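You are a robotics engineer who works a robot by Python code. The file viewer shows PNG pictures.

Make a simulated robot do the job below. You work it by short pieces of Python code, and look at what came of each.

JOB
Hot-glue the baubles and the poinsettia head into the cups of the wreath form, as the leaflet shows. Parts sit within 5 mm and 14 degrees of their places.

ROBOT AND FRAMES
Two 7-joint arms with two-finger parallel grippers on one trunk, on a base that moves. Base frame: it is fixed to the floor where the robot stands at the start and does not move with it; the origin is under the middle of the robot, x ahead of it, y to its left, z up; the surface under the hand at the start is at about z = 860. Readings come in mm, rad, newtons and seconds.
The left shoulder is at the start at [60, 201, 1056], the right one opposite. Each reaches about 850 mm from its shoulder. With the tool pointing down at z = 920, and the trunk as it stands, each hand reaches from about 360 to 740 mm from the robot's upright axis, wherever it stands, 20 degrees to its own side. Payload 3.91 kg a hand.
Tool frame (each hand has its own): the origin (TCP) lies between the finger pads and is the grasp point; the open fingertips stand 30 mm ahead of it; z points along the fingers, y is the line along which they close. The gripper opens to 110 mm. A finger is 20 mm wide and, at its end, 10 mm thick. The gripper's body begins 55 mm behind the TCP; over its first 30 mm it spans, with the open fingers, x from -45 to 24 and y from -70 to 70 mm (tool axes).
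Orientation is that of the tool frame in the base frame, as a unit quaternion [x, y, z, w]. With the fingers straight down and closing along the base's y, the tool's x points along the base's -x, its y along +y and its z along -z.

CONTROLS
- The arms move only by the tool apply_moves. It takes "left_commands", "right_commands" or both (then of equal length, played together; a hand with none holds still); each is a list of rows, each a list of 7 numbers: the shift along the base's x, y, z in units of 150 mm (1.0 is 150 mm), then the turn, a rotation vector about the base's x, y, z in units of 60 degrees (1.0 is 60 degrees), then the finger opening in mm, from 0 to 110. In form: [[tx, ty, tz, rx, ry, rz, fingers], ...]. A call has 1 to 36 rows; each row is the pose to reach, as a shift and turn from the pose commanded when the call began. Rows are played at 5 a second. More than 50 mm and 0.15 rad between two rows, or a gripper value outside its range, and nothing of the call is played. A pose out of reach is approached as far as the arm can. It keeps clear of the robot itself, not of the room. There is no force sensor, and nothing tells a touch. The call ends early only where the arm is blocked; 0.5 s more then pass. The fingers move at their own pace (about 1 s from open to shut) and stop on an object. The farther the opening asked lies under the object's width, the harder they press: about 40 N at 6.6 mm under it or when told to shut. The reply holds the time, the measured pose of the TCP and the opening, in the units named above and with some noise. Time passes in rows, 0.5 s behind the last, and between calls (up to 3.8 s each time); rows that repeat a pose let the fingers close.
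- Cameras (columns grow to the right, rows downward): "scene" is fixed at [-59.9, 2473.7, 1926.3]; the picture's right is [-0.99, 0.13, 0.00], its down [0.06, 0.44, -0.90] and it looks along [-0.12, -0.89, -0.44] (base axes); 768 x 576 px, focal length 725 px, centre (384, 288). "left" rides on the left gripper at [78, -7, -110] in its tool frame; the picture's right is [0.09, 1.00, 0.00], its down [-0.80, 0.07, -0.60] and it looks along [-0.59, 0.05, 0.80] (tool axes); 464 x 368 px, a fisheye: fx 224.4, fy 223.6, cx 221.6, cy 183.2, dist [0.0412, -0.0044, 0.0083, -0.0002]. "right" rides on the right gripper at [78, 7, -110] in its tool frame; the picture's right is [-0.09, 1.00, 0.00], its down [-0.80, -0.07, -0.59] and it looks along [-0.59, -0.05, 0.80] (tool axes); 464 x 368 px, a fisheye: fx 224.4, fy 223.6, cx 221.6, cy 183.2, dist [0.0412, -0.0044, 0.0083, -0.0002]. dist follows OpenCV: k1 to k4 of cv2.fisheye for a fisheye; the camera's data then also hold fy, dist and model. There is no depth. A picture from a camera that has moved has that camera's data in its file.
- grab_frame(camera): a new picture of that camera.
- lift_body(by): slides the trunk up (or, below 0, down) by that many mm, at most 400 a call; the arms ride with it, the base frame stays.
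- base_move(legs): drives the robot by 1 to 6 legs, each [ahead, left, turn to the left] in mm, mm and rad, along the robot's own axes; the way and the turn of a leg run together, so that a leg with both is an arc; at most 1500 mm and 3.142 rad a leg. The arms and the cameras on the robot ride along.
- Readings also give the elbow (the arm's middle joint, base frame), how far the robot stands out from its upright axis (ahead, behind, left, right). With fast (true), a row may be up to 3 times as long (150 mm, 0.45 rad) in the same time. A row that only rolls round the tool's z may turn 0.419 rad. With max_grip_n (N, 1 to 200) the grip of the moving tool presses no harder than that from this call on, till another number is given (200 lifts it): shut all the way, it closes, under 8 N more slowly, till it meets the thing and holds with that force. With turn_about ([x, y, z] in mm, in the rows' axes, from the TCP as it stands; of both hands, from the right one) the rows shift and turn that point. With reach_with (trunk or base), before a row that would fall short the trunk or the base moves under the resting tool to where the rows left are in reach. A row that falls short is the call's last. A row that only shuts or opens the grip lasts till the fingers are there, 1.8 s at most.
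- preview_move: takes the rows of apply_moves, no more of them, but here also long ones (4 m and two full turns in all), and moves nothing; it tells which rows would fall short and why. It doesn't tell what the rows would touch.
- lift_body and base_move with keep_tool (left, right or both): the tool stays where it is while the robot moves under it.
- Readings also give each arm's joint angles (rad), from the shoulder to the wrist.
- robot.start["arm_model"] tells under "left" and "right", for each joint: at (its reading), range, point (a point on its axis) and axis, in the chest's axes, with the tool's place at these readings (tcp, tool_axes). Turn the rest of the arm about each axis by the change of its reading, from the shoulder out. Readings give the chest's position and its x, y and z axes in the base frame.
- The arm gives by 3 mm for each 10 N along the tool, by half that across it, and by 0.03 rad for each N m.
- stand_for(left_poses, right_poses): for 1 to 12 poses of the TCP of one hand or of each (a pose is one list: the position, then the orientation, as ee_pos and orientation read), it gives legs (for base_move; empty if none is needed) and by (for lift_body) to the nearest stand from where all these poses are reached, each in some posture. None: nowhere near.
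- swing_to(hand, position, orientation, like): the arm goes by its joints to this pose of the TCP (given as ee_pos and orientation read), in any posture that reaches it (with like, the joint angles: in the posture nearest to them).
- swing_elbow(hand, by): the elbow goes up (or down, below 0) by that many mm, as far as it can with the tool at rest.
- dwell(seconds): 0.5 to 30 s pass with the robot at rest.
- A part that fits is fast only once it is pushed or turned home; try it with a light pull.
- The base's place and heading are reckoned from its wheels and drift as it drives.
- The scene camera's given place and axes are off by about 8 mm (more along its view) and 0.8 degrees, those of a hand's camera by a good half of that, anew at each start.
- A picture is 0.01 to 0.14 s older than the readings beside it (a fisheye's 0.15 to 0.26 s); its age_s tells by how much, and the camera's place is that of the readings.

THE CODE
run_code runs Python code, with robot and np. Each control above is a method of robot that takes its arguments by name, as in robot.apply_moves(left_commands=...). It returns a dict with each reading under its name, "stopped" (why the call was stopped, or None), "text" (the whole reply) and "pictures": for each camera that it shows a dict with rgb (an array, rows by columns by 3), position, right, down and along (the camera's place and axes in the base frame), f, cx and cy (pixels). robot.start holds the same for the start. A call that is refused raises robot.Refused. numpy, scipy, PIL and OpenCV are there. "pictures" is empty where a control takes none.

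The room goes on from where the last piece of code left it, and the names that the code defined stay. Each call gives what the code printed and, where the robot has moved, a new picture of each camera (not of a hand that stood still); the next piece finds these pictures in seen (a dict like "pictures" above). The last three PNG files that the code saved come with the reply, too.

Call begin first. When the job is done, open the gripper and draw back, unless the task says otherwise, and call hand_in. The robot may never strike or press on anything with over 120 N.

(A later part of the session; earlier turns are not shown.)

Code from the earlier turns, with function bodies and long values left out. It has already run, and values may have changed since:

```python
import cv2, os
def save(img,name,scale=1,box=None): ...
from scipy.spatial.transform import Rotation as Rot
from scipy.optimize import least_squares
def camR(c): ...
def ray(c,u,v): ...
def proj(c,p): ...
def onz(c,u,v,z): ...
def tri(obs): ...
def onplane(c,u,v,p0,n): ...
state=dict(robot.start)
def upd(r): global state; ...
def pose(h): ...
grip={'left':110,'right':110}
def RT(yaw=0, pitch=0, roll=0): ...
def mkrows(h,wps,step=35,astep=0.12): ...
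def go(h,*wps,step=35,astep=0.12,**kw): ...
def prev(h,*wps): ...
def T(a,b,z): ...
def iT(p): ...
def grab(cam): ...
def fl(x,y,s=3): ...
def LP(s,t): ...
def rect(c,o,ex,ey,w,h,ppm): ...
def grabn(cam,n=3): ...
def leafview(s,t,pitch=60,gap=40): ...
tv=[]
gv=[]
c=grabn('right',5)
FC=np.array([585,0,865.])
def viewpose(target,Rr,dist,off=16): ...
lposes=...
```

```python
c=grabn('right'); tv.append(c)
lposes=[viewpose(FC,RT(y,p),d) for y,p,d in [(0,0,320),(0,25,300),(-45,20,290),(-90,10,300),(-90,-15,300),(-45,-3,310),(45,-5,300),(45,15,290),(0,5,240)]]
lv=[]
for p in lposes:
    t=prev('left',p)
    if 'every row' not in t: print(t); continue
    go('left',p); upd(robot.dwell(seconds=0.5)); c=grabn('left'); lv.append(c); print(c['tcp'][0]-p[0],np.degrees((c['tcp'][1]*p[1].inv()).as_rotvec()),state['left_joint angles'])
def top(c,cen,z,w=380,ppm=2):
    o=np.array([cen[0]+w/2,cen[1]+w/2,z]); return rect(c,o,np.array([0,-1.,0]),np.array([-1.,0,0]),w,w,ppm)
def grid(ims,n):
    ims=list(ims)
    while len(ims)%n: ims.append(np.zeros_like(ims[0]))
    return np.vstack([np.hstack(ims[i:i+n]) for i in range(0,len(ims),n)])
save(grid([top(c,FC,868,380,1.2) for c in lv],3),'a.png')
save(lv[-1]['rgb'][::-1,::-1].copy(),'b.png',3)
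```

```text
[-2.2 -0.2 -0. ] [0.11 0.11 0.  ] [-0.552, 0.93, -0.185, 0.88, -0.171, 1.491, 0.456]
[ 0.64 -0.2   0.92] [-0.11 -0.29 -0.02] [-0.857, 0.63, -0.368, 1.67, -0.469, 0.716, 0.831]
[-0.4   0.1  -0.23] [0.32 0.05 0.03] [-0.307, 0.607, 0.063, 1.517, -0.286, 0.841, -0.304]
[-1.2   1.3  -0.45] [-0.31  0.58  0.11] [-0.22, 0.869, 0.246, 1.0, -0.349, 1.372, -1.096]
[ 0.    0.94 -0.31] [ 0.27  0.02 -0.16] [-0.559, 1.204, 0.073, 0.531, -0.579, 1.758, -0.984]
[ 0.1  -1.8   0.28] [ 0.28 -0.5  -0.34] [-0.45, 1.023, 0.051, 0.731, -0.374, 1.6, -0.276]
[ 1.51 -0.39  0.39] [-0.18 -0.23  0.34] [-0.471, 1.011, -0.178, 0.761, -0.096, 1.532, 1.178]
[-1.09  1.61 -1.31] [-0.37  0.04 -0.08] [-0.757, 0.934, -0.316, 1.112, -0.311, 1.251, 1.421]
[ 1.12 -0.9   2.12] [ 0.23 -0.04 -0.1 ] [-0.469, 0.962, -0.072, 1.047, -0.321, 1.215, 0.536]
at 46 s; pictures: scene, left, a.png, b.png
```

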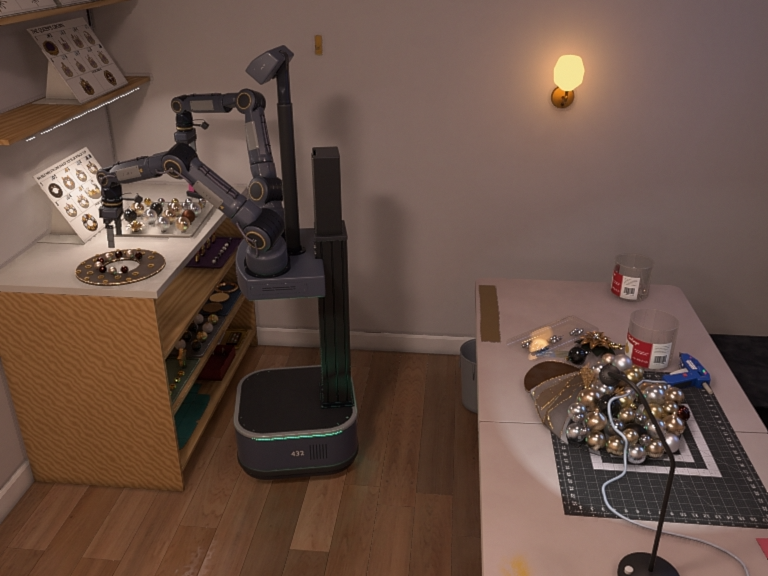

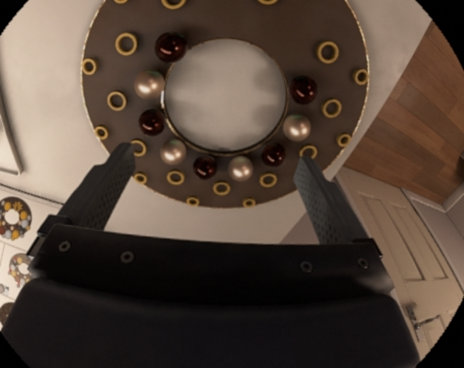

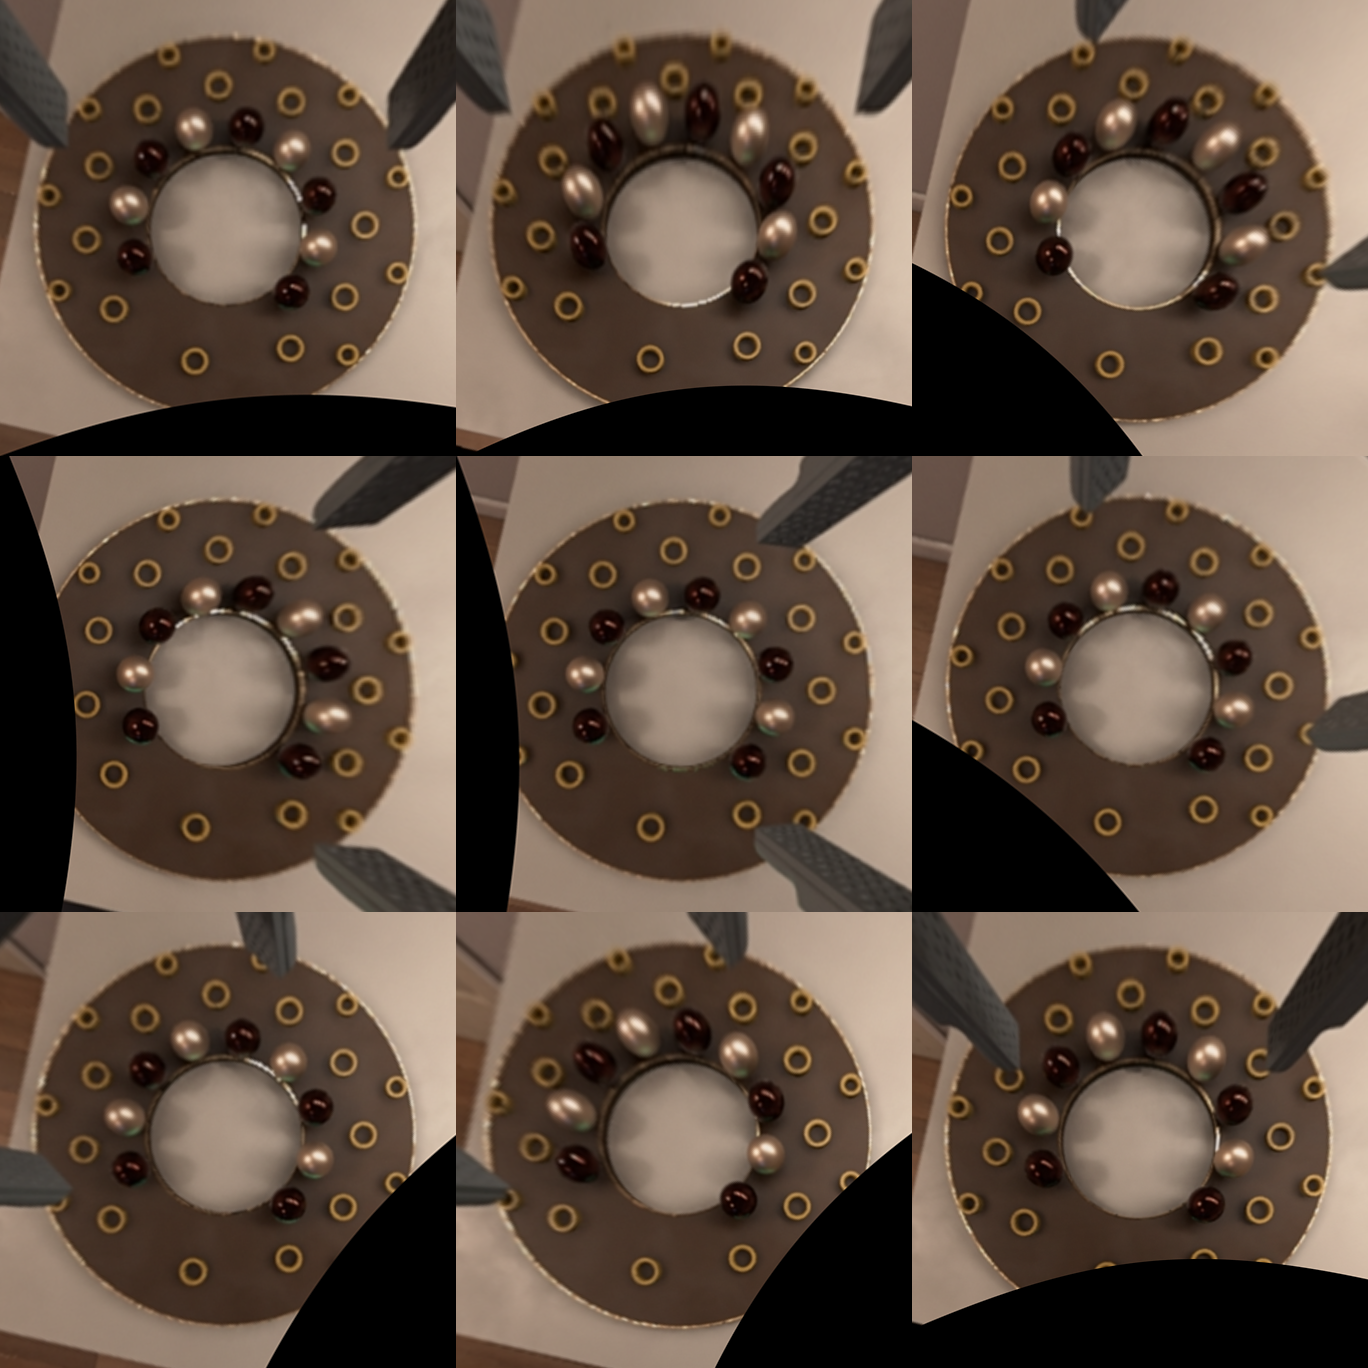

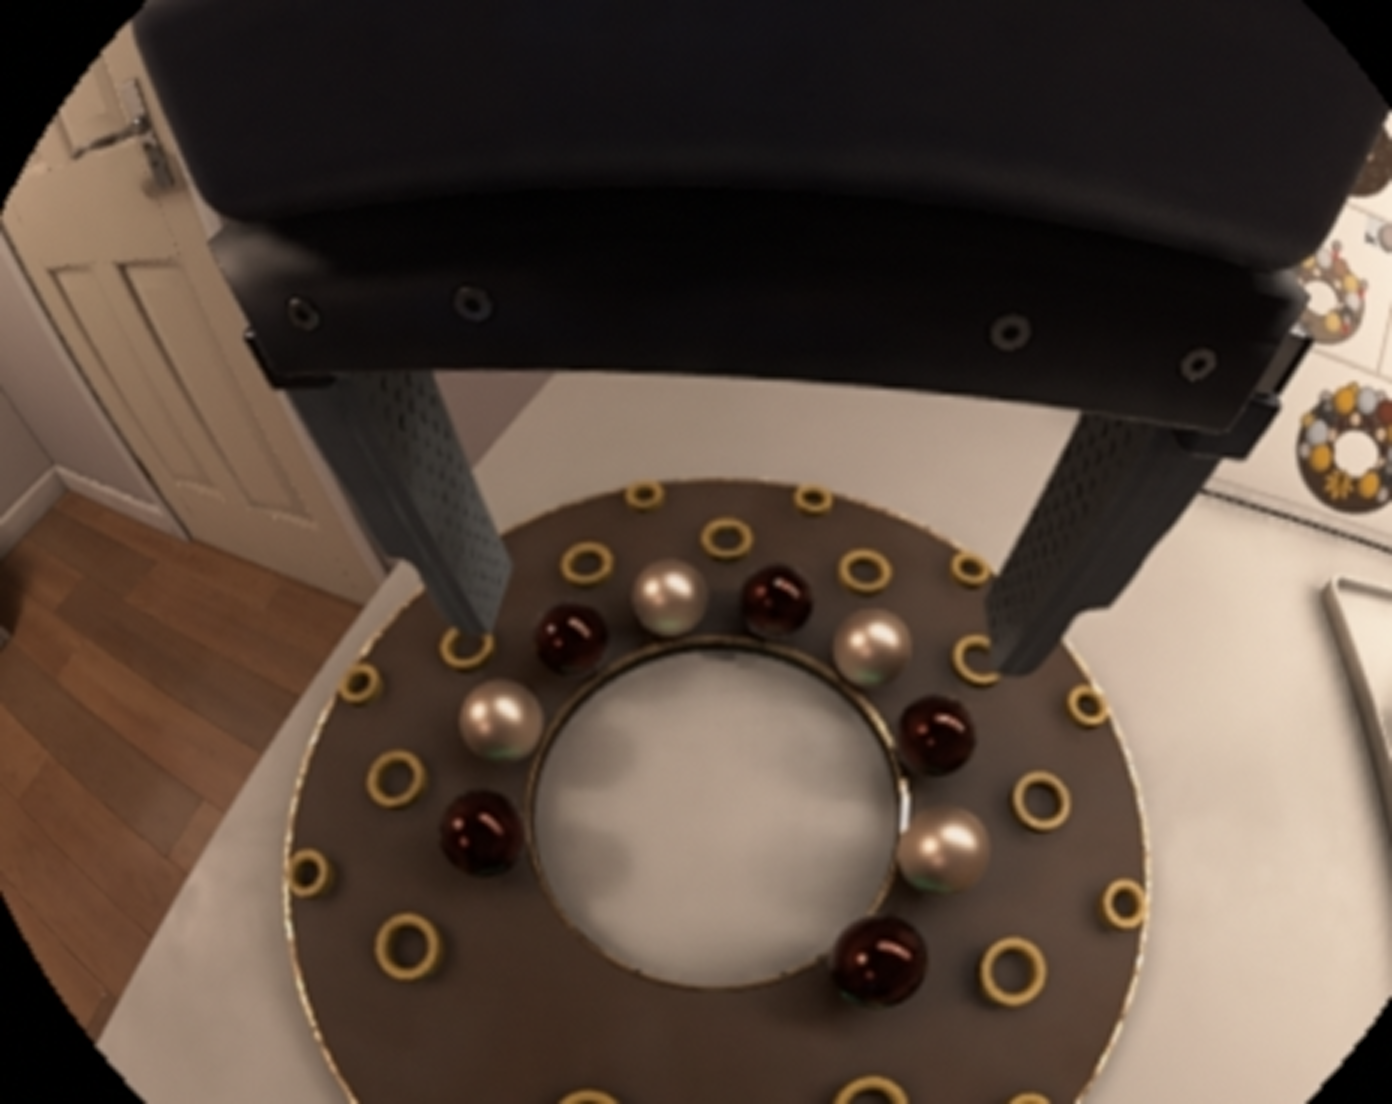

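```python
go('left',([520,60,1080],RT(0,5)),([400,380,1100],RT(0,5)))
rposes=[viewpose(FC,RT(y,p),d) for y,p,d in [(0,0,320),(0,25,300),(45,20,290),(90,10,300),(90,-15,300),(45,-3,310),(-45,-5,300),(-45,15,290),(0,5,240)]]
rv=[]
for p in rposes:
    t=prev('right',p)
    if 'every row' not in t: print(t); continue
    go('right',p); upd(robot.dwell(seconds=0.5)); c=grabn('right'); rv.append(c); print(c['tcp'][0]-p[0],np.degrees((c['tcp'][1]*p[1].inv()).as_rotvec()),state['right_joint angles'])
save(grid([top(c,FC,868,380,1.2) for c in rv],3),'a.png')
```

```text
[ 0.   0.4 -1.7] [-0.34  0.    0.11] [-0.298, 0.969, 0.44, 0.864, -0.649, 1.585, 0.66]
[ 0.74  1.3  -0.58] [0.22 0.29 0.05] [-0.333, 0.634, 0.367, 1.663, -0.965, 0.944, 1.157]
[-0.8  -1.1   0.17] [-0.11 -0.11 -0.13] [0.091, 0.702, 0.672, 1.522, -0.754, 0.969, 0.009]
[ 0.4  -1.6  -0.85] [0.15 0.23 0.18] [0.003, 0.976, 0.791, 1.002, -0.778, 1.491, -0.901]
[-1.4   3.36  0.89] [-0.11  0.    0.  ] [-0.449, 1.244, 0.553, 0.525, -0.995, 1.845, -0.888]
[ 0.8  -2.   -0.92] [-0.1  -0.06  0.08] [-0.262, 1.073, 0.6, 0.733, -0.808, 1.705, -0.127]
[-0.29  0.59  0.69] [-0.18 -0.21 -0.07] [-0.264, 1.033, 0.415, 0.763, -0.574, 1.6, 1.363]
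[ 2.31 -0.11 -0.01] [ 0.34  0.18 -0.15] [-0.436, 0.948, 0.328, 1.098, -0.806, 1.405, 1.669]
[-1.78  1.1  -1.38] [ 0.   -0.39  0.  ] [-0.187, 1.005, 0.517, 1.079, -0.81, 1.328, 0.773]
at 73 s; pictures: scene, right, left, a.png
```

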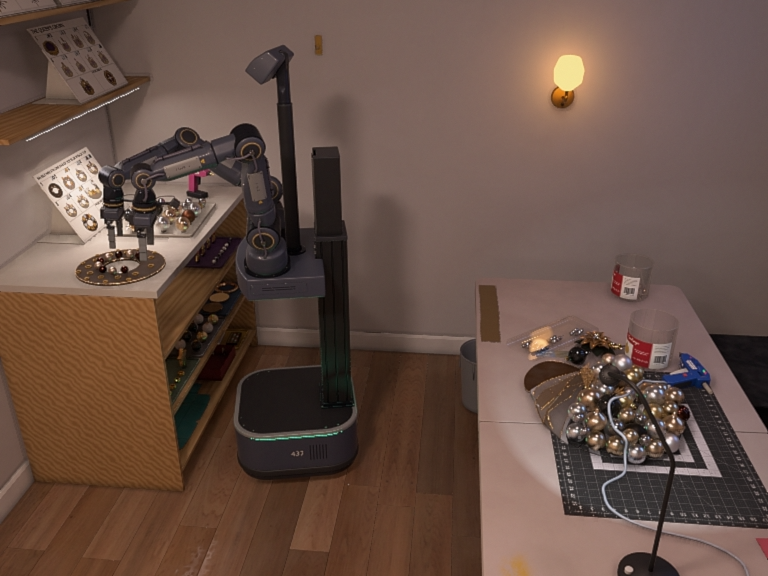

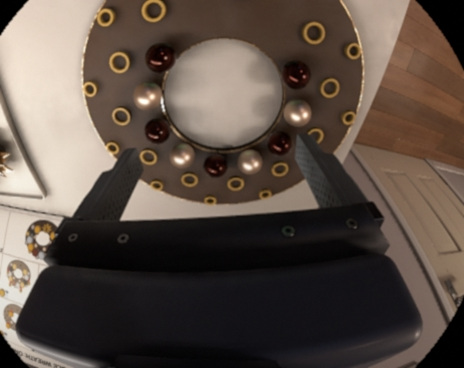

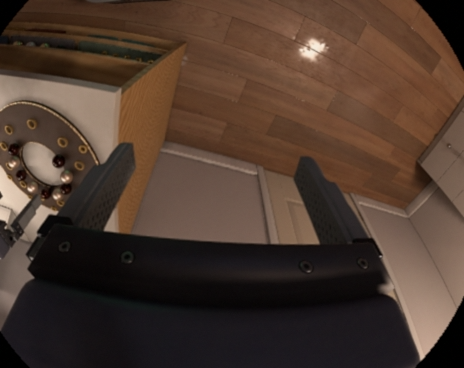

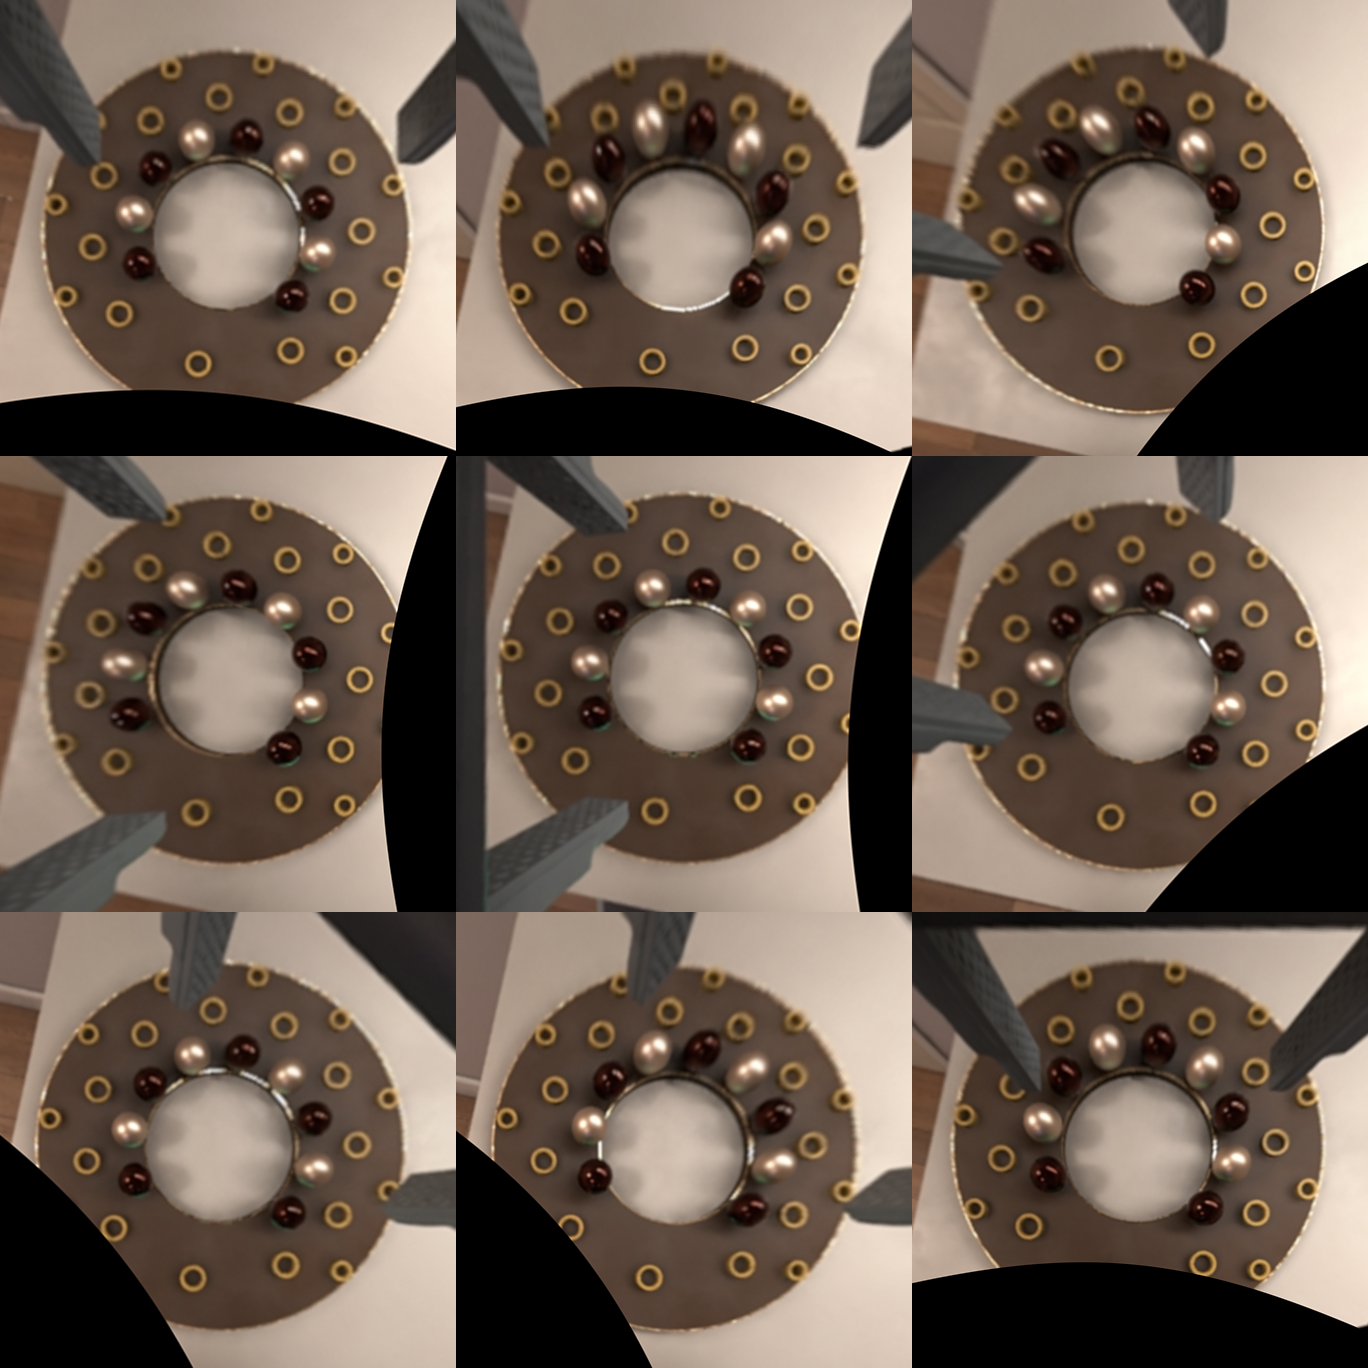

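```python
names=[f'L{i}' for i in range(10)]+['P']+[f'S{i}' for i in range(9)]
px=[(114,309),(86,239),(98,165),(146,108),(218,85),(291,101),(344,153),(365,225),(344,297),(290,348),(194,360),(58,290),(47,195),(88,108),(168,54),(264,50),(348,95),(398,176),(397,272),(347,355)]
cups={n:np.array([FC[0]+190-v/1.2,FC[1]+190-u/1.2,868.]) for n,(u,v) in zip(names,px)}
# nominal mount from the data
def mount(c):
    p,Rr=c['tcp']; return Rr.inv().apply(c['position']-p),Rr.inv()*Rot.from_matrix(camR(c))
for vs in (lv,rv):
    print(np.array([np.r_[mount(c)[0],mount(c)[1].as_rotvec()*57.3] for c in vs]))
def ringfind(c,p,rad,srch=12,ppm=4,wid=1.7):
    w=2*(srch+rad+5)
    im=top(c,p,p[2],w,ppm).astype(np.float32)
    g=(im[...,0]+im[...,1])/2-im[...,2]
    h=int((rad+5)*ppm); Y,X=np.mgrid[-h:h+1,-h:h+1]/ppm
    t=np.exp(-(np.hypot(X,Y)-rad)**2/(2*wid**2)).astype(np.float32)
    m=cv2.matchTemplate(g,t,cv2.TM_CCOEFF_NORMED)
    _,sc,_,(i,j)=cv2.minMaxLoc(m)
    di=dj=0
    if 0<i<m.shape[1]-1 and 0<j<m.shape[0]-1:
        di=0.5*(m[j,i-1]-m[j,i+1])/(m[j,i-1]-2*m[j,i]+m[j,i+1]); dj=0.5*(m[j-1,i]-m[j+1,i])/(m[j-1,i]-2*m[j,i]+m[j+1,i])
    else: sc=0
    q=np.array([p[0]+w/2-(j+dj+h)/ppm,p[1]+w/2-(i+di+h)/ppm,p[2]])
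    return q,sc
obs=[]
for h,vs in (('left',lv),('right',rv)):
    for k,c in enumerate(vs):
        s=[]
        for n in names:
            q,sc=ringfind(c,cups[n],7 if n[0]=='S' else 9.3,16)
            s.append(sc)
            if sc>0.75: obs.append((h,k,n,proj(c,q),sc))
        print(h,k,np.round(s,2))
print(len(obs))
```

```text
[[  78.32   -7.28 -109.66  -29.58  -26.9    81.93]
 [  78.95   -5.78 -108.64  -29.54  -27.08   81.82]
 [  78.18   -4.99 -110.62  -29.36  -27.08   81.82]
 [  77.83   -5.67 -109.74  -29.45  -26.94   81.92]
 [  76.76   -6.67 -111.1   -29.47  -27.01   81.88]
 [  77.58   -4.63 -110.14  -29.39  -26.97   81.8 ]
 [  78.2    -7.6  -109.61  -29.58  -26.98   81.75]
 [  77.79   -7.5  -111.06  -29.58  -26.97   81.81]
 [  76.87   -6.84 -109.31  -29.43  -27.04   81.84]]
[[  76.69    7.1  -108.94  -27.53  -30.1    91.53]
 [  77.6     5.76 -109.33  -27.71  -30.09   91.46]
 [  77.58    4.85 -107.53  -27.72  -30.16   91.55]
 [  77.93    6.68 -109.92  -27.64  -30.13   91.68]
 [  79.56    4.4  -109.34  -27.52  -30.14   91.54]
 [  77.54    6.17 -110.07  -27.62  -30.01   91.53]
 [  76.85    8.31 -108.94  -27.54  -30.24   91.49]
 [  78.65    6.61 -107.75  -27.51  -30.08   91.56]
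 [  76.94    4.3  -111.82  -27.62  -30.01   91.51]]
left 0 [0.97 0.95 0.89 0.88 0.91 0.9  0.92 0.95 0.96 0.98 0.99 0.84 0.87 0.88 0.88 0.88 0.89 0.92 0.94 0.95]
left 1 [0.96 0.91 0.79 0.75 0.79 0.82 0.85 0.9  0.94 0.98 0.99 0.9  0.84 0.79 0.72 0.74 0.78 0.83 0.9  0.95]
left 2 [0.98 0.98 0.94 0.89 0.85 0.79 0.83 0.83 0.88 0.93 0.98 0.54 0.92 0.9  0.85 0.78 0.77 0.77 0.6  0.88]
left 3 [0.98 0.93 0.99 0.96 0.93 0.91 0.88 0.88 0.89 0.9  0.95 0.   0.   0.93 0.91 0.88 0.84 0.84 0.84 0.88]
left 4 [0.97 0.97 0.97 0.97 0.96 0.95 0.94 0.95 0.96 0.95 0.96 0.43 0.46 0.91 0.93 0.91 0.9  0.92 0.92 0.6 ]
left 5 [0.98 0.98 0.96 0.94 0.93 0.92 0.9  0.94 0.94 0.97 0.98 0.58 0.9  0.91 0.67 0.87 0.88 0.87 0.46 0.94]
left 6 [0.95 0.92 0.91 0.92 0.93 0.94 0.97 0.98 0.99 0.98 0.97 0.41 0.82 0.84 0.9  0.38 0.94 0.96 0.57 0.  ]
left 7 [0.9  0.88 0.84 0.82 0.87 0.91 0.95 0.98 0.99 0.99 0.96 0.44 0.75 0.8  0.8  0.41 0.91 0.96 0.47 0.  ]
left 8 [0.98 0.96 0.63 0.92 0.9  0.91 0.67 0.97 0.98 0.41 0.39 0.87 0.89 0.24 0.88 0.91 0.88 0.94 0.93 0.44]
right 0 [0.96 0.94 0.89 0.9  0.9  0.9  0.91 0.93 0.95 0.96 0.97 0.89 0.91 0.38 0.87 0.87 0.84 0.91 0.93 0.95]
right 1 [0.96 0.91 0.83 0.76 0.79 0.75 0.82 0.88 0.93 0.96 0.98 0.91 0.86 0.33 0.73 0.72 0.74 0.83 0.9  0.95]
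right 2 [0.9  0.79 0.79 0.8  0.83 0.89 0.93 0.96 0.97 0.98 0.95 0.74 0.74 0.74 0.72 0.81 0.87 0.95 0.97 0.  ]
right 3 [0.86 0.83 0.86 0.87 0.92 0.95 0.96 0.98 0.98 0.96 0.91 0.73 0.73 0.78 0.49 0.92 0.96 0.48 0.   0.97]
right 4 [0.95 0.94 0.94 0.94 0.95 0.95 0.95 0.96 0.96 0.96 0.96 0.9  0.89 0.9  0.4  0.93 0.95 0.88 0.34 0.94]
right 5 [0.95 0.9  0.9  0.89 0.91 0.94 0.93 0.96 0.97 0.98 0.96 0.47 0.87 0.85 0.88 0.91 0.93 0.94 0.96 0.35]
right 6 [0.92 0.97 0.95 0.94 0.92 0.92 0.92 0.92 0.93 0.95 0.97 0.   0.92 0.93 0.51 0.91 0.89 0.9  0.58 0.95]
right 7 [0.65 0.97 0.95 0.9  0.86 0.82 0.82 0.86 0.88 0.94 0.97 0.05 0.92 0.93 0.55 0.81 0.8  0.82 0.79 0.9 ]
right 8 [0.99 0.97 0.49 0.93 0.92 0.92 0.92 0.96 0.97 0.92 0.   0.89 0.92 0.27 0.89 0.89 0.9  0.91 0.95 0.97]
305
at 73 s; pictures: none, as the robot has not moved
```

```python
A=[]
for i in range(12):
    c=grab('right'); p,Rr=pose('right'); c['tcp']=(p,Rr)
    A.append(np.r_[p,c['position'],mount(c)[0],state['right_orientation'],state['time_s']])
A=np.array(A); np.set_printoptions(precision=3); print(A); print(A.std(0)); np.set_printoptions(precision=2)
print(state['robot x, y, heading'],state['chest position'])
```

```text
[[ 584.5      1.1    984.9    497.4      5.4   1089.      76.942    4.3   -111.818    0.       0.999    0.       0.047   73.   ]
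 [ 584.5      1.1    984.9    497.4      5.4   1089.      76.942    4.3   -111.818    0.       0.999    0.       0.047   73.   ]
 [ 584.5      1.1    984.9    497.4      5.4   1089.      76.942    4.3   -111.818    0.       0.999    0.       0.047   73.   ]
 [ 584.5      1.1    984.9    497.4      5.4   1089.      76.942    4.3   -111.818    0.       0.999    0.       0.047   73.   ]
 [ 584.5      1.1    984.9    497.4      5.4   1089.      76.942    4.3   -111.818    0.       0.999    0.       0.047   73.   ]
 [ 584.5      1.1    984.9    497.4      5.4   1089.      76.942    4.3   -111.818    0.       0.999    0.       0.047   73.   ]
 [ 584.5      1.1    984.9    497.4      5.4   1089.      76.942    4.3   -111.818    0.       0.999    0.       0.047   73.   ]
 [ 584.5      1.1    984.9    497.4      5.4   1089.      76.942    4.3   -111.818    0.       0.999    0.       0.047   73.   ]
 [ 584.5      1.1    984.9    497.4      5.4   1089.      76.942    4.3   -111.818    0.       0.999    0.       0.047   73.   ]
 [ 584.5      1.1    984.9    497.4      5.4   1089.      76.942    4.3   -111.818    0.       0.999    0.       0.047   73.   ]
 [ 584.5      1.1    984.9    497.4      5.4   1089.      76.942    4.3   -111.818    0.       0.999    0.       0.047   73.   ]
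 [ 584.5      1.1    984.9    497.4      5.4   1089.      76.942    4.3   -111.818    0.       0.999    0.       0.047   73.   ]]
[0. 0. 0. 0. 0. 0. 0. 0. 0. 0. 0. 0. 0. 0.]
[5.0, -1.1, -0.002] [2.9, 0.4, 1056.9]
at 73 s; pictures: none, as the robot has not moved
```

```python
A=[]
for i in range(10):
    upd(robot.dwell(seconds=0.5))
    c=grab('right'); p,Rr=pose('right'); c['tcp']=(p,Rr)
    q,sc=ringfind(c,cups['L0'],9.3,16)
    A.append(np.r_[p,c['position'],mount(c)[0],state['right_orientation'],proj(c,q),state['time_s']])
A=np.array(A); np.set_printoptions(precision=3,linewidth=200); print(A); print(A.std(0)); np.set_printoptions(precision=2)
```

```text
[[ 584.5      1.1    984.9    497.4      5.5   1089.      76.942    4.4   -111.818    0.       0.999    0.       0.047  313.646   32.454   73.5  ]
 [ 584.5      1.1    984.9    497.4      5.5   1089.      76.942    4.4   -111.818    0.       0.999    0.       0.047  313.631   32.451   74.   ]
 [ 584.5      1.1    984.9    497.4      5.5   1089.      76.942    4.4   -111.818    0.       0.999    0.       0.047  313.624   32.463   74.5  ]
 [ 584.5      1.1    984.9    497.4      5.5   1089.      76.942    4.4   -111.818    0.       0.999    0.       0.047  313.633   32.47    75.   ]
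 [ 584.5      1.1    984.9    497.4      5.5   1089.      76.942    4.4   -111.818    0.       0.999    0.       0.047  313.631   32.457   75.5  ]
 [ 584.5      1.1    984.9    497.4      5.5   1089.      76.942    4.4   -111.818    0.       0.999    0.       0.047  313.627   32.454   76.   ]
 [ 584.5      1.1    984.9    497.4      5.5   1089.      76.942    4.4   -111.818    0.       0.999    0.       0.047  313.608   32.464   76.5  ]
 [ 584.5      1.1    984.9    497.4      5.5   1089.      76.942    4.4   -111.818    0.       0.999    0.       0.047  313.619   32.457   77.   ]
 [ 584.5      1.1    984.9    497.4      5.5   1089.      76.942    4.4   -111.818    0.       0.999    0.       0.047  313.628   32.463   77.6  ]
 [ 584.5      1.1    984.9    497.4      5.5   1089.      76.942    4.4   -111.818    0.       0.999    0.       0.047  313.638   32.445   78.1  ]]
[0.    0.    0.    0.    0.    0.    0.    0.    0.    0.    0.    0.    0.    0.01  0.007 1.464]
at 78 s; pictures: scene
```

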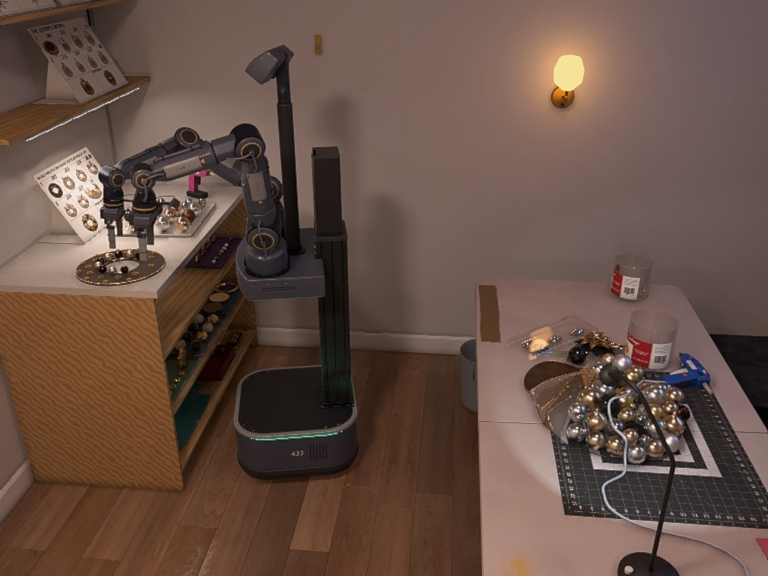

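```python
VS={'left':lv,'right':rv}
M0={h:(np.array([78,-6.5 if h=='left' else 6.5,-110.]),Rot.from_matrix(np.mean([mount(c)[1].as_matrix() for c in VS[h]],0))) for h in VS}
def setcam(c,pos,Rc):
    d=dict(c); M=Rc.as_matrix(); d['position']=np.array(pos); d['right'],d['down'],d['along']=M[:,0],M[:,1],M[:,2]; return d
def camfrom(c,h,x,src):
    if src=='cam':
        Rc=Rot.from_matrix(camR(c)); Rt=Rc*M0[h][1].inv(); pt=c['position']-Rt.apply(M0[h][0])
    else: pt,Rt=c['tcp']
    return setcam(c,pt+Rt.apply(M0[h][0]+x[:3]),Rt*Rot.from_rotvec(x[3:6]/1000)*M0[h][1])
good=[o for o in obs if o[4]>0.84]
def ba(src,freeviews=None,fs=False):
    def unpack(x):
        pts=np.c_[x[12:52].reshape(20,2),np.zeros(20)]; pts[:,2]=x[52]+x[53]*(pts[:,0]-585)/1000+x[54]*pts[:,1]/1000
        pts[11:,2]+=x[55]
        return pts
    def res(x,full=True):
        pts=unpack(x); out=[]
        for hi,h in enumerate(('left','right')):
            for k,c in enumerate(VS[h]):
                cc=camfrom(c,h,x[6*hi:6*hi+6],src)
                if fs: cc['f']=c['f']*(1+x[56+hi]/1000); cc['fy']=c['fy']*(1+x[56+hi]/1000)
                if freeviews:
                    d=x[58+(hi*9+k)*6:][:6]; cc=setcam(cc,cc['position']+d[:3],Rot.from_rotvec(d[3:]/1000)*Rot.from_matrix(camR(cc)))
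                oo=[o for o in good if o[0]==h and o[1]==k]
                out.append((proj(cc,pts[[names.index(o[2]) for o in oo]])-np.array([o[3] for o in oo])).ravel())
        r=np.concatenate(out)
        if not full: return r
        return np.r_[r/0.15,x[56:58]/10,(x[58:].reshape(-1,6)/(freeviews or 1)).ravel()]
    x0=np.r_[np.zeros(12),np.array([cups[n][:2] for n in names]).ravel(),868,0,0,0,0,0,np.zeros(108 if freeviews else 0)]
    s=least_squares(res,x0)
    r=res(s.x,False); print(src,'rms',r.std(),'mounts',s.x[:12],'z',s.x[52:58])
    return s.x,unpack(s.x)
ba('cam');ba('tcp');ba('cam',fs=True)
xa,pa=ba('cam',[1,1,1,1.5,1.5,1.5]); print(xa[58:].reshape(-1,6).std(0))
xb,pb=ba('tcp',[1,1,1,1.5,1.5,1.5]); print(xb[58:].reshape(-1,6).std(0))
print(np.c_[xa[58:].reshape(-1,6),xb[58:].reshape(-1,6)])
```

```text
cam rms 0.4833763228043191 mounts [-3.7   3.18 13.85 -2.42  4.26 -5.89 -4.47  3.41  5.2  -0.74 -4.78  1.74] z [872.19  -2.2   -4.14  -0.07   0.     0.  ]
tcp rms 0.4342608331564117 mounts [ -3.55   1.68   7.53  -5.97   9.64 -13.18  -4.74  -0.86  -1.3  -12.77   1.77  -7.46] z [873.3   -7.13   3.14   0.14   0.     0.  ]
cam rms 0.4830710658599045 mounts [-3.36  3.17 13.58 -2.27  4.76 -5.92 -4.35  3.38  5.34 -0.86 -4.44  1.67] z [872.09  -1.99  -4.21  -0.07   3.78   2.11]
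cam rms 0.06456102538209238 mounts [-4.27  3.   14.75 -3.94  5.11 -2.72 -6.06  3.81  5.42  0.22 -0.22  4.54] z [872.4   -3.06  -2.55  -0.06   0.     0.  ]
[0.57 0.52 0.52 0.84 0.58 0.62]
tcp rms 0.06469368430586034 mounts [-2.99  3.09 11.14 -3.74  4.94 -3.3  -5.07  3.75  2.4   0.33 -0.13  3.88] z [873.07  -2.83  -2.86  -0.06  -0.    -0.  ]
[0.5  0.6  0.56 0.74 0.63 1.01]
[[ 0.27 -0.41  0.11 -1.12 -0.88  0.56 -0.64 -0.61  0.02 -0.11 -0.53 -0.32]
 [ 0.29 -0.81  0.15  0.58  0.87  0.51 -0.01 -0.05 -1.05  0.54  0.58  0.56]
 [-0.4  -0.48 -0.75 -0.55 -0.11 -0.3  -0.45  0.3  -0.23 -1.    0.65 -0.82]
 [ 1.08  0.38  0.37 -0.83  1.02 -0.73  0.86  0.08  0.15 -0.14  0.21 -1.67]
 [ 0.93  1.02 -0.15  1.97 -0.44 -0.32 -0.24 -0.23  0.52  1.4  -0.02 -1.  ]
 [-0.08 -0.67 -0.12  0.14 -0.41  0.35  0.4   0.19  0.03  0.5  -0.15  1.11]
 [ 0.    0.63  0.14  0.63 -0.06  0.09  0.02  0.43 -0.17  0.77 -0.21  1.52]
 [ 0.63  0.14 -0.49 -0.35  0.86 -0.36  0.76  0.13  0.63  0.16  0.73  0.48]
 [-0.52  0.27  1.07  0.36 -0.86  0.1   0.4  -0.1  -0.08 -0.4  -1.03 -0.04]
 [-0.33  0.52  0.5   0.49 -0.33  0.69 -0.07  1.29  0.26  0.4  -0.27  0.79]
 [-0.12 -0.52 -0.59 -1.52  0.57  0.19 -0.15 -0.71 -0.21 -1.67  0.09  1.59]
 [-0.57 -0.28  0.17  0.1   0.15 -0.52  0.65  0.16 -1.11  0.58 -0.18 -0.67]
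 [ 0.46  0.53 -0.32 -0.59  0.4   0.44 -0.78  1.01  0.37 -0.21  1.59 -1.57]
 [-1.38  0.66 -0.19 -0.11  0.02 -0.88 -0.3  -0.51  0.25 -1.02 -1.13 -0.87]
 [ 0.26 -0.4   0.03  0.82 -0.92 -0.87 -0.32  0.12  0.82  1.02 -0.43 -0.39]
 [-0.4  -0.34  0.27  1.01  0.42 -1.25  0.57 -0.01 -0.16  0.16  0.23 -0.94]
 [ 0.02 -0.34  0.85 -0.92 -0.12  1.11 -0.77  0.   -0.92 -0.35  0.58  0.69]
 [-0.15  0.1  -1.05 -0.15 -0.03  0.4   0.07 -1.46  0.88 -0.12  0.09  1.23]]
at 78 s; pictures: none, as the robot has not moved
```

```python
import time
cmd={h:pose(h) for h in ('left','right')}
resid={'left':[],'right':[]}
def mkrows(h,wps,step=35,astep=0.12):
    p0,R0=cmd[h]; rows=[]; pc,Rc=p0,R0; g=grip[h]
    for w in wps:
        p=pc if w[0] is None else np.array(w[0],float); Rn=Rc if w[1] is None else w[1]
        if len(w)>2 and w[2] is not None: g=w[2]
        st=w[3] if len(w)>3 else step
        rv_=(Rn*Rc.inv()).as_rotvec()
        n=max(1,int(np.ceil(max(np.linalg.norm(p-pc)/st,np.linalg.norm(rv_)/astep))))
        for i in range(1,n+1):
            pi=pc+(p-pc)*i/n; Ri=Rot.from_rotvec(rv_*i/n)*Rc
            rows.append(list((pi-p0)/150)+list((Ri*R0.inv()).as_rotvec()/(np.pi/3))+[g])
        pc,Rc=p,Rn
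    return [[float(x) for x in r] for r in rows],g,(pc,Rc)
def after(h,r,end,g):
    cmd[h]=end; grip[h]=g
    p,Rr=pose(h); e=np.r_[p-end[0],(Rr*end[1].inv()).as_rotvec()*1000]; resid[h].append(e)
    if r.get('stopped') or np.linalg.norm(e[:3])>4.5 or np.linalg.norm(e[3:])>20:
        print('!!',h,'off',e,r.get('stopped')); return False
    return True
def go(h,*wps,step=35,astep=0.12,**kw):
    rows,g,end=mkrows(h,wps,step,astep)
    r=upd(robot.apply_moves(**{h+'_commands':rows},**kw)); r['ok']=after(h,r,end,g)
    if r.get('stopped'): raise RuntimeError(r['text'])
    return r
def prev(h,*wps):
    rows,g,end=mkrows(h,wps,step=4000,astep=3)
    return robot.preview_move(**{h+'_commands':rows})['text']
def shot(h,wait=0.5):
    if wait: upd(robot.dwell(seconds=wait))
    c=dict(grab(h))
    if h!='scene': c['tcp']=pose(h); c['cmd']=cmd[h]; c['h']=h; c['q']=state[h+'_joint angles']; c['w']=state[h+'_grip_width']
    return c
rposes=[viewpose(FC,RT(y,p),d,o) for y,p,d,o in [(20,45,290,5),(60,45,290,5),(85,40,290,5),(30,25,250,10),(0,0,290,20),(90,-10,290,16),(-45,10,280,16),(45,-5,280,16)]]
for p in rposes:
    t=prev('right',p); cam=p[0]+p[1].apply([78,0,-110])
    if 'every row' not in t or cam[2]<990 or p[0][2]<975: print(p[0],cam,t); continue
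    go('right',p); c=shot('right'); rv.append(c); print(p[0],resid['right'][-1])
```

```text
[ 501.16  -30.51 1028.78] [ 0.14 -0.29  0.62 -3.7   2.98  0.14]
[ 540.39  -77.26 1028.78] [-0.59 -3.14  2.12  2.24 -3.07  2.54]
[ 578.5   -74.32 1035.93] [-1.7  -2.18  1.47 -3.23 -2.37 -0.99]
[ 562.3   -13.11 1003.06] [-0.1  -0.69  2.34 -6.97  2.74 -0.92]
[ 563.81    0.   1027.51] [ 0.29 -0.6   2.29 -4.    4.    2.  ]
[ 585.     27.4  1031.54] [ 0.4  -3.2   0.76 -3.84 -2.69  1.65]
[ 566.03   18.97 1021.88] [-0.33 -2.67  0.72  2.58  4.49  0.79]
[ 595.39   10.39 1023.48] [-0.09 -1.19  1.52 -6.22  3.36  3.96]
at 102 s; pictures: scene, right
```

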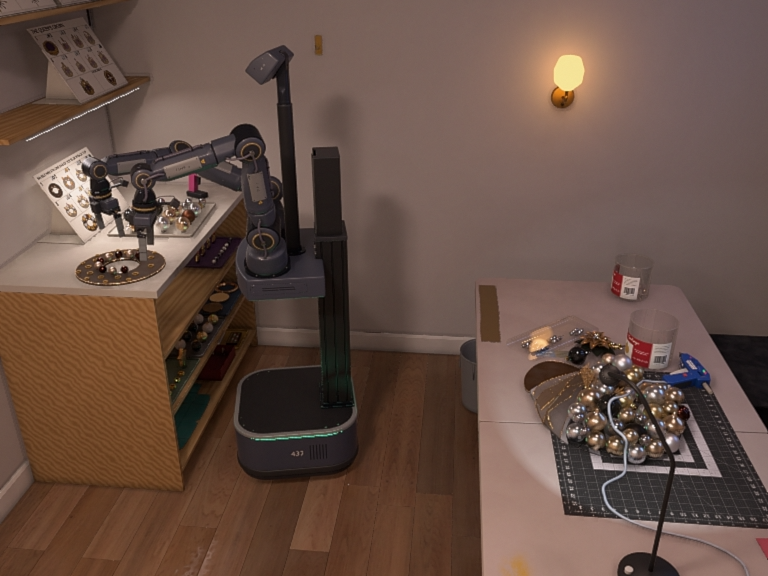

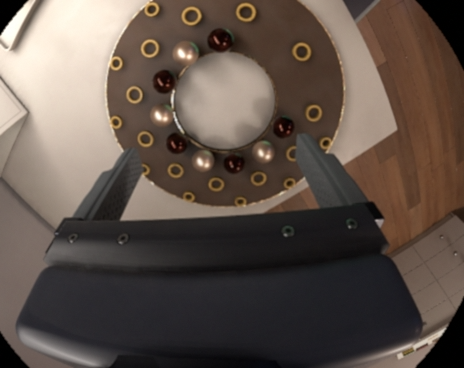

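```python
go('right',([520,-200,1080],RT(0,5)),(T(520,-330,1090),RT(-12.8,0)))
tv.append(shot('right'))
lposes=[viewpose(FC,RT(y,p),d,o) for y,p,d,o in [(-20,45,290,5),(-60,45,290,5),(-90,45,290,5),(-30,25,250,10),(0,0,290,20),(-90,-10,290,16),(45,10,280,16),(-45,-5,280,16)]]
for p in lposes:
    t=prev('left',p); cam=p[0]+p[1].apply([78,0,-110])
    if 'every row' not in t or cam[2]<990 or p[0][2]<975: print(p[0],cam,t); continue
    go('left',p); c=shot('left'); lv.append(c); print(p[0],resid['left'][-1])
go('left',([450,300,1100],RT(0,5)))
fing={}
for h in ('left','right'):
    for w in (60,20,110):
        go(h,(None,None,w),(None,None,w),(None,None,w)); fing[h,w]=shot(h); print(h,w,state[h+'_grip_width'])
save(grid([fing[h,w]['rgb'][110:240,90:360] for h in ('left','right') for w in (110,20)],1),'a.png',4)
```

```text
[ 501.16   30.51 1028.78] [ 3.54 -0.21  0.12 -5.71  5.41  2.62]
[ 540.39   77.26 1028.78] [ 1.31  0.04  1.52 -1.63  4.75  0.69]
[ 585.     89.22 1028.78] [ 0.5  -0.12  0.32 -3.97  6.75 -5.86]
[ 562.3    13.11 1003.06] [ 1.8   0.59  1.04 -9.16 -5.52  6.13]
[ 563.81    0.   1027.51] [ 1.39 -1.3   0.19  0.    0.    2.  ]
[ 585.    -27.4  1031.54] [ 3.   -0.3  -0.34  1.03  2.69  1.66]
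[ 566.03  -18.97 1021.88] [ 1.37 -1.53  0.02  3.39 -6.55  8.62]
[ 595.39  -10.39 1023.48] [ 1.41  0.59  1.12 -6.78 -2.16 -1.12]
left 60 59.8
left 20 19.9
left 110 109.4
!! right off [ 1.53 -4.4   1.7   2.88  7.73  2.97] None
right 60 59.8
!! right off [ 1.63 -4.8   1.9   4.42  3.53  2.97] None
right 20 20.0
right 110 110.0
at 146 s; pictures: scene, right, left
```

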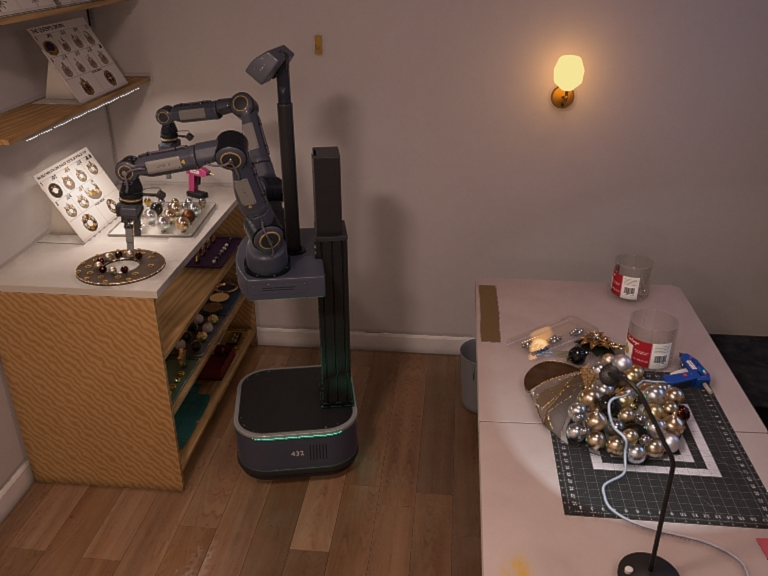

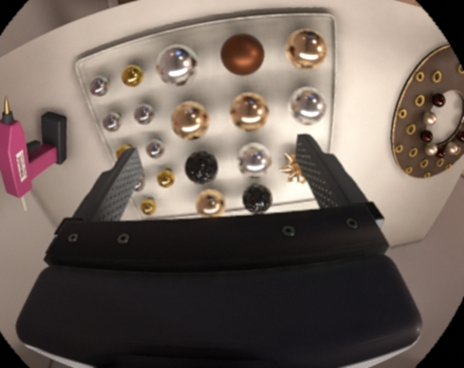

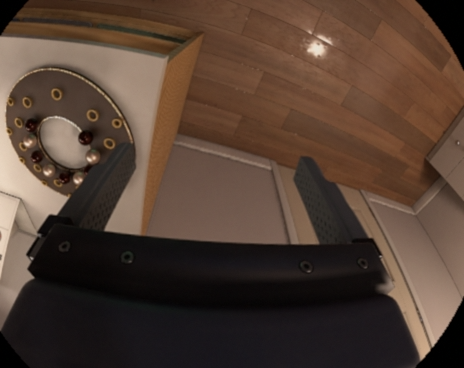

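```python
cups={n:pb[i] for i,n in enumerate(names)}
X={'left':xb[:6].copy(),'right':xb[6:12].copy()}
def toolpose(c,h):
    Rc=Rot.from_matrix(camR(c)); Rt=Rc*M0[h][1].inv(); pt=c['position']-Rt.apply(M0[h][0])
    p2,R2=c['tcp']
    return (pt+p2)/2,Rot.from_rotvec((R2*Rt.inv()).as_rotvec()/2)*Rt
def cal(c,h=None,x=None,tp=None):
    h=h or c['h']; x=X[h] if x is None else x
    pt,Rt=tp or toolpose(c,h)
    d=setcam(c,pt+Rt.apply(M0[h][0]+x[:3]),Rt*Rot.from_rotvec(x[3:6]/1000)*M0[h][1]); d['tp']=(pt,Rt); d['h']=h
    return d
allv=[('left',c) for c in lv]+[('right',c) for c in rv]
OB=[]
for h,c in allv:
    cc=cal(c,h); ii=[];uv=[];ww=[]
    for i,n in enumerate(names):
        q,sc=ringfind(cc,cups[n],7 if n[0]=='S' else 9.3,6)
        if sc>0.8: ii.append(i); uv.append(proj(cc,q))
    OB.append((np.array(ii),np.array(uv)))
print([len(o[0]) for o in OB])
TP=[toolpose(c,h) for h,c in allv]
def unpack(x):
    pts=np.c_[x[12:52].reshape(20,2),np.zeros(20)]; pts[:,2]=x[52]+x[53]*(pts[:,0]-585)/1000+x[54]*pts[:,1]/1000
    return pts
def vcam(x,k):
    h,c=allv[k]; hi=int(h=='right'); d=x[55+6*k:][:6]
    return cal(c,h,x[6*hi:6*hi+6],(TP[k][0]+d[:3],Rot.from_rotvec(d[3:]/1000)*TP[k][1]))
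def res(x):
    pts=unpack(x)
    r=np.concatenate([(proj(vcam(x,k),pts[OB[k][0]])-OB[k][1]).ravel() for k in range(len(allv)) if len(OB[k][0])])
    return np.r_[r/0.12,(x[55:].reshape(-1,6)/[.6,.6,.6,1,1,1]).ravel(),x[53:55]/2]
x0=np.r_[X['left'],X['right'],pb[:,:2].ravel(),872,0,0,np.zeros(6*len(allv))]
s=least_squares(res,x0); xs=s.x; sd=np.sqrt(np.diag(np.linalg.inv(s.jac.T@s.jac)))
print(xs[:12],xs[52:55]); print(sd[:12],sd[52:55]); print(xs[55:].reshape(-1,6).std(0),s.fun[:500].std()*.12)
for k,(h,c) in enumerate(allv):
    if 'cmd' in c:
        tp=vcam(xs,k)['tp']; print(h,tp[0]-c['cmd'][0],(tp[1]*c['cmd'][1].inv()).as_rotvec()*1000,xs[55+6*k:][:6])
save(grid([fing[h,w]['rgb'][120:230,100:340] for h in ('left','right') for w in (110,20)],2),'a.png',3)
```

```text
[20, 12, 14, 18, 17, 17, 16, 13, 14, 8, 5, 5, 16, 19, 17, 15, 16, 19, 13, 12, 14, 18, 18, 17, 15, 17, 8, 6, 7, 13, 17, 17, 16, 17]
[-3.24  2.83 11.86 -4.54  4.99 -4.6  -5.28  3.77  2.77  0.58 -0.53  2.57] [873.05  -2.38  -3.16]
[0.39 0.23 1.01 0.48 0.47 0.97 0.38 0.24 1.05 0.49 0.48 0.97] [0.39 0.49 0.51]
[0.34 0.43 0.34 0.66 0.54 0.77] 0.07284678060295796
left [ 3.44 -0.8   0.12] [-6.32  5.48  2.53] [-0.03  0.36 -0.69  0.03  0.14 -0.43]
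left [ 1.7  -0.8   0.56] [-0.57  4.39  4.  ] [ 0.47 -0.28 -0.46 -1.05  0.96  1.2 ]
left [0.94 0.43 0.5 ] [-4.46  6.37 -1.47] [ 0.27  0.01 -0.18  0.34 -0.13 -0.24]
left [ 2.18 -0.14  1.05] [-8.88 -4.4   3.94] [ 0.38 -0.07 -0.09  0.78 -0.04  1.  ]
left [ 1.26 -1.13  1.22] [ 1.62 -0.25 -1.62] [-0.7   0.03  0.71  1.25 -0.07 -0.34]
left [ 2.07 -0.61  0.41] [2.86 3.74 4.26] [-0.27 -0.16  0.28  0.74  0.91 -0.34]
left [ 1.8  -1.57  0.65] [ 4.78 -4.27  5.71] [-0.02 -0.16  0.54  0.02  0.06  0.59]
left [ 1.53 -0.41  0.95] [-6.05 -1.23  2.33] [-0.37 -0.23 -0.11  0.45  0.25 -1.9 ]
right [ 0.92 -0.64  0.33] [-4.6   3.16  1.75] [ 0.26 -0.03 -0.47 -0.93  0.24  1.36]
right [ 0.99 -1.88  1.2 ] [ 1.78 -2.97 -0.06] [ 0.2  -0.69  0.31  0.03 -0.23 -0.49]
right [-0.81 -1.78  1.47] [-3.72 -0.32 -3.19] [-0.26  0.05  0.18  0.24  1.55 -0.95]
right [ 0.51 -1.07  1.67] [-5.64  1.87 -0.09] [ 0.03  0.02 -0.27 -0.88 -0.72 -0.27]
right [ 0.01 -0.73  1.33] [-4.33  3.81  3.35] [-0.26 -0.57 -0.35 -0.25  0.23 -0.15]
right [ 0.05 -2.07  0.81] [-3.2  -2.88  2.08] [-0.39  0.76  0.47  0.25 -0.42  0.59]
right [ 0.56 -1.83  0.13] [-1.07  6.06  4.77] [ 0.39  0.19  0.2   0.57 -0.52  0.3 ]
right [ 0.54 -1.01  0.37] [-6.96 -1.4   2.66] [ 0.11 -0.28 -0.06 -0.52 -0.38 -0.05]
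at 146 s; pictures: a.png
```

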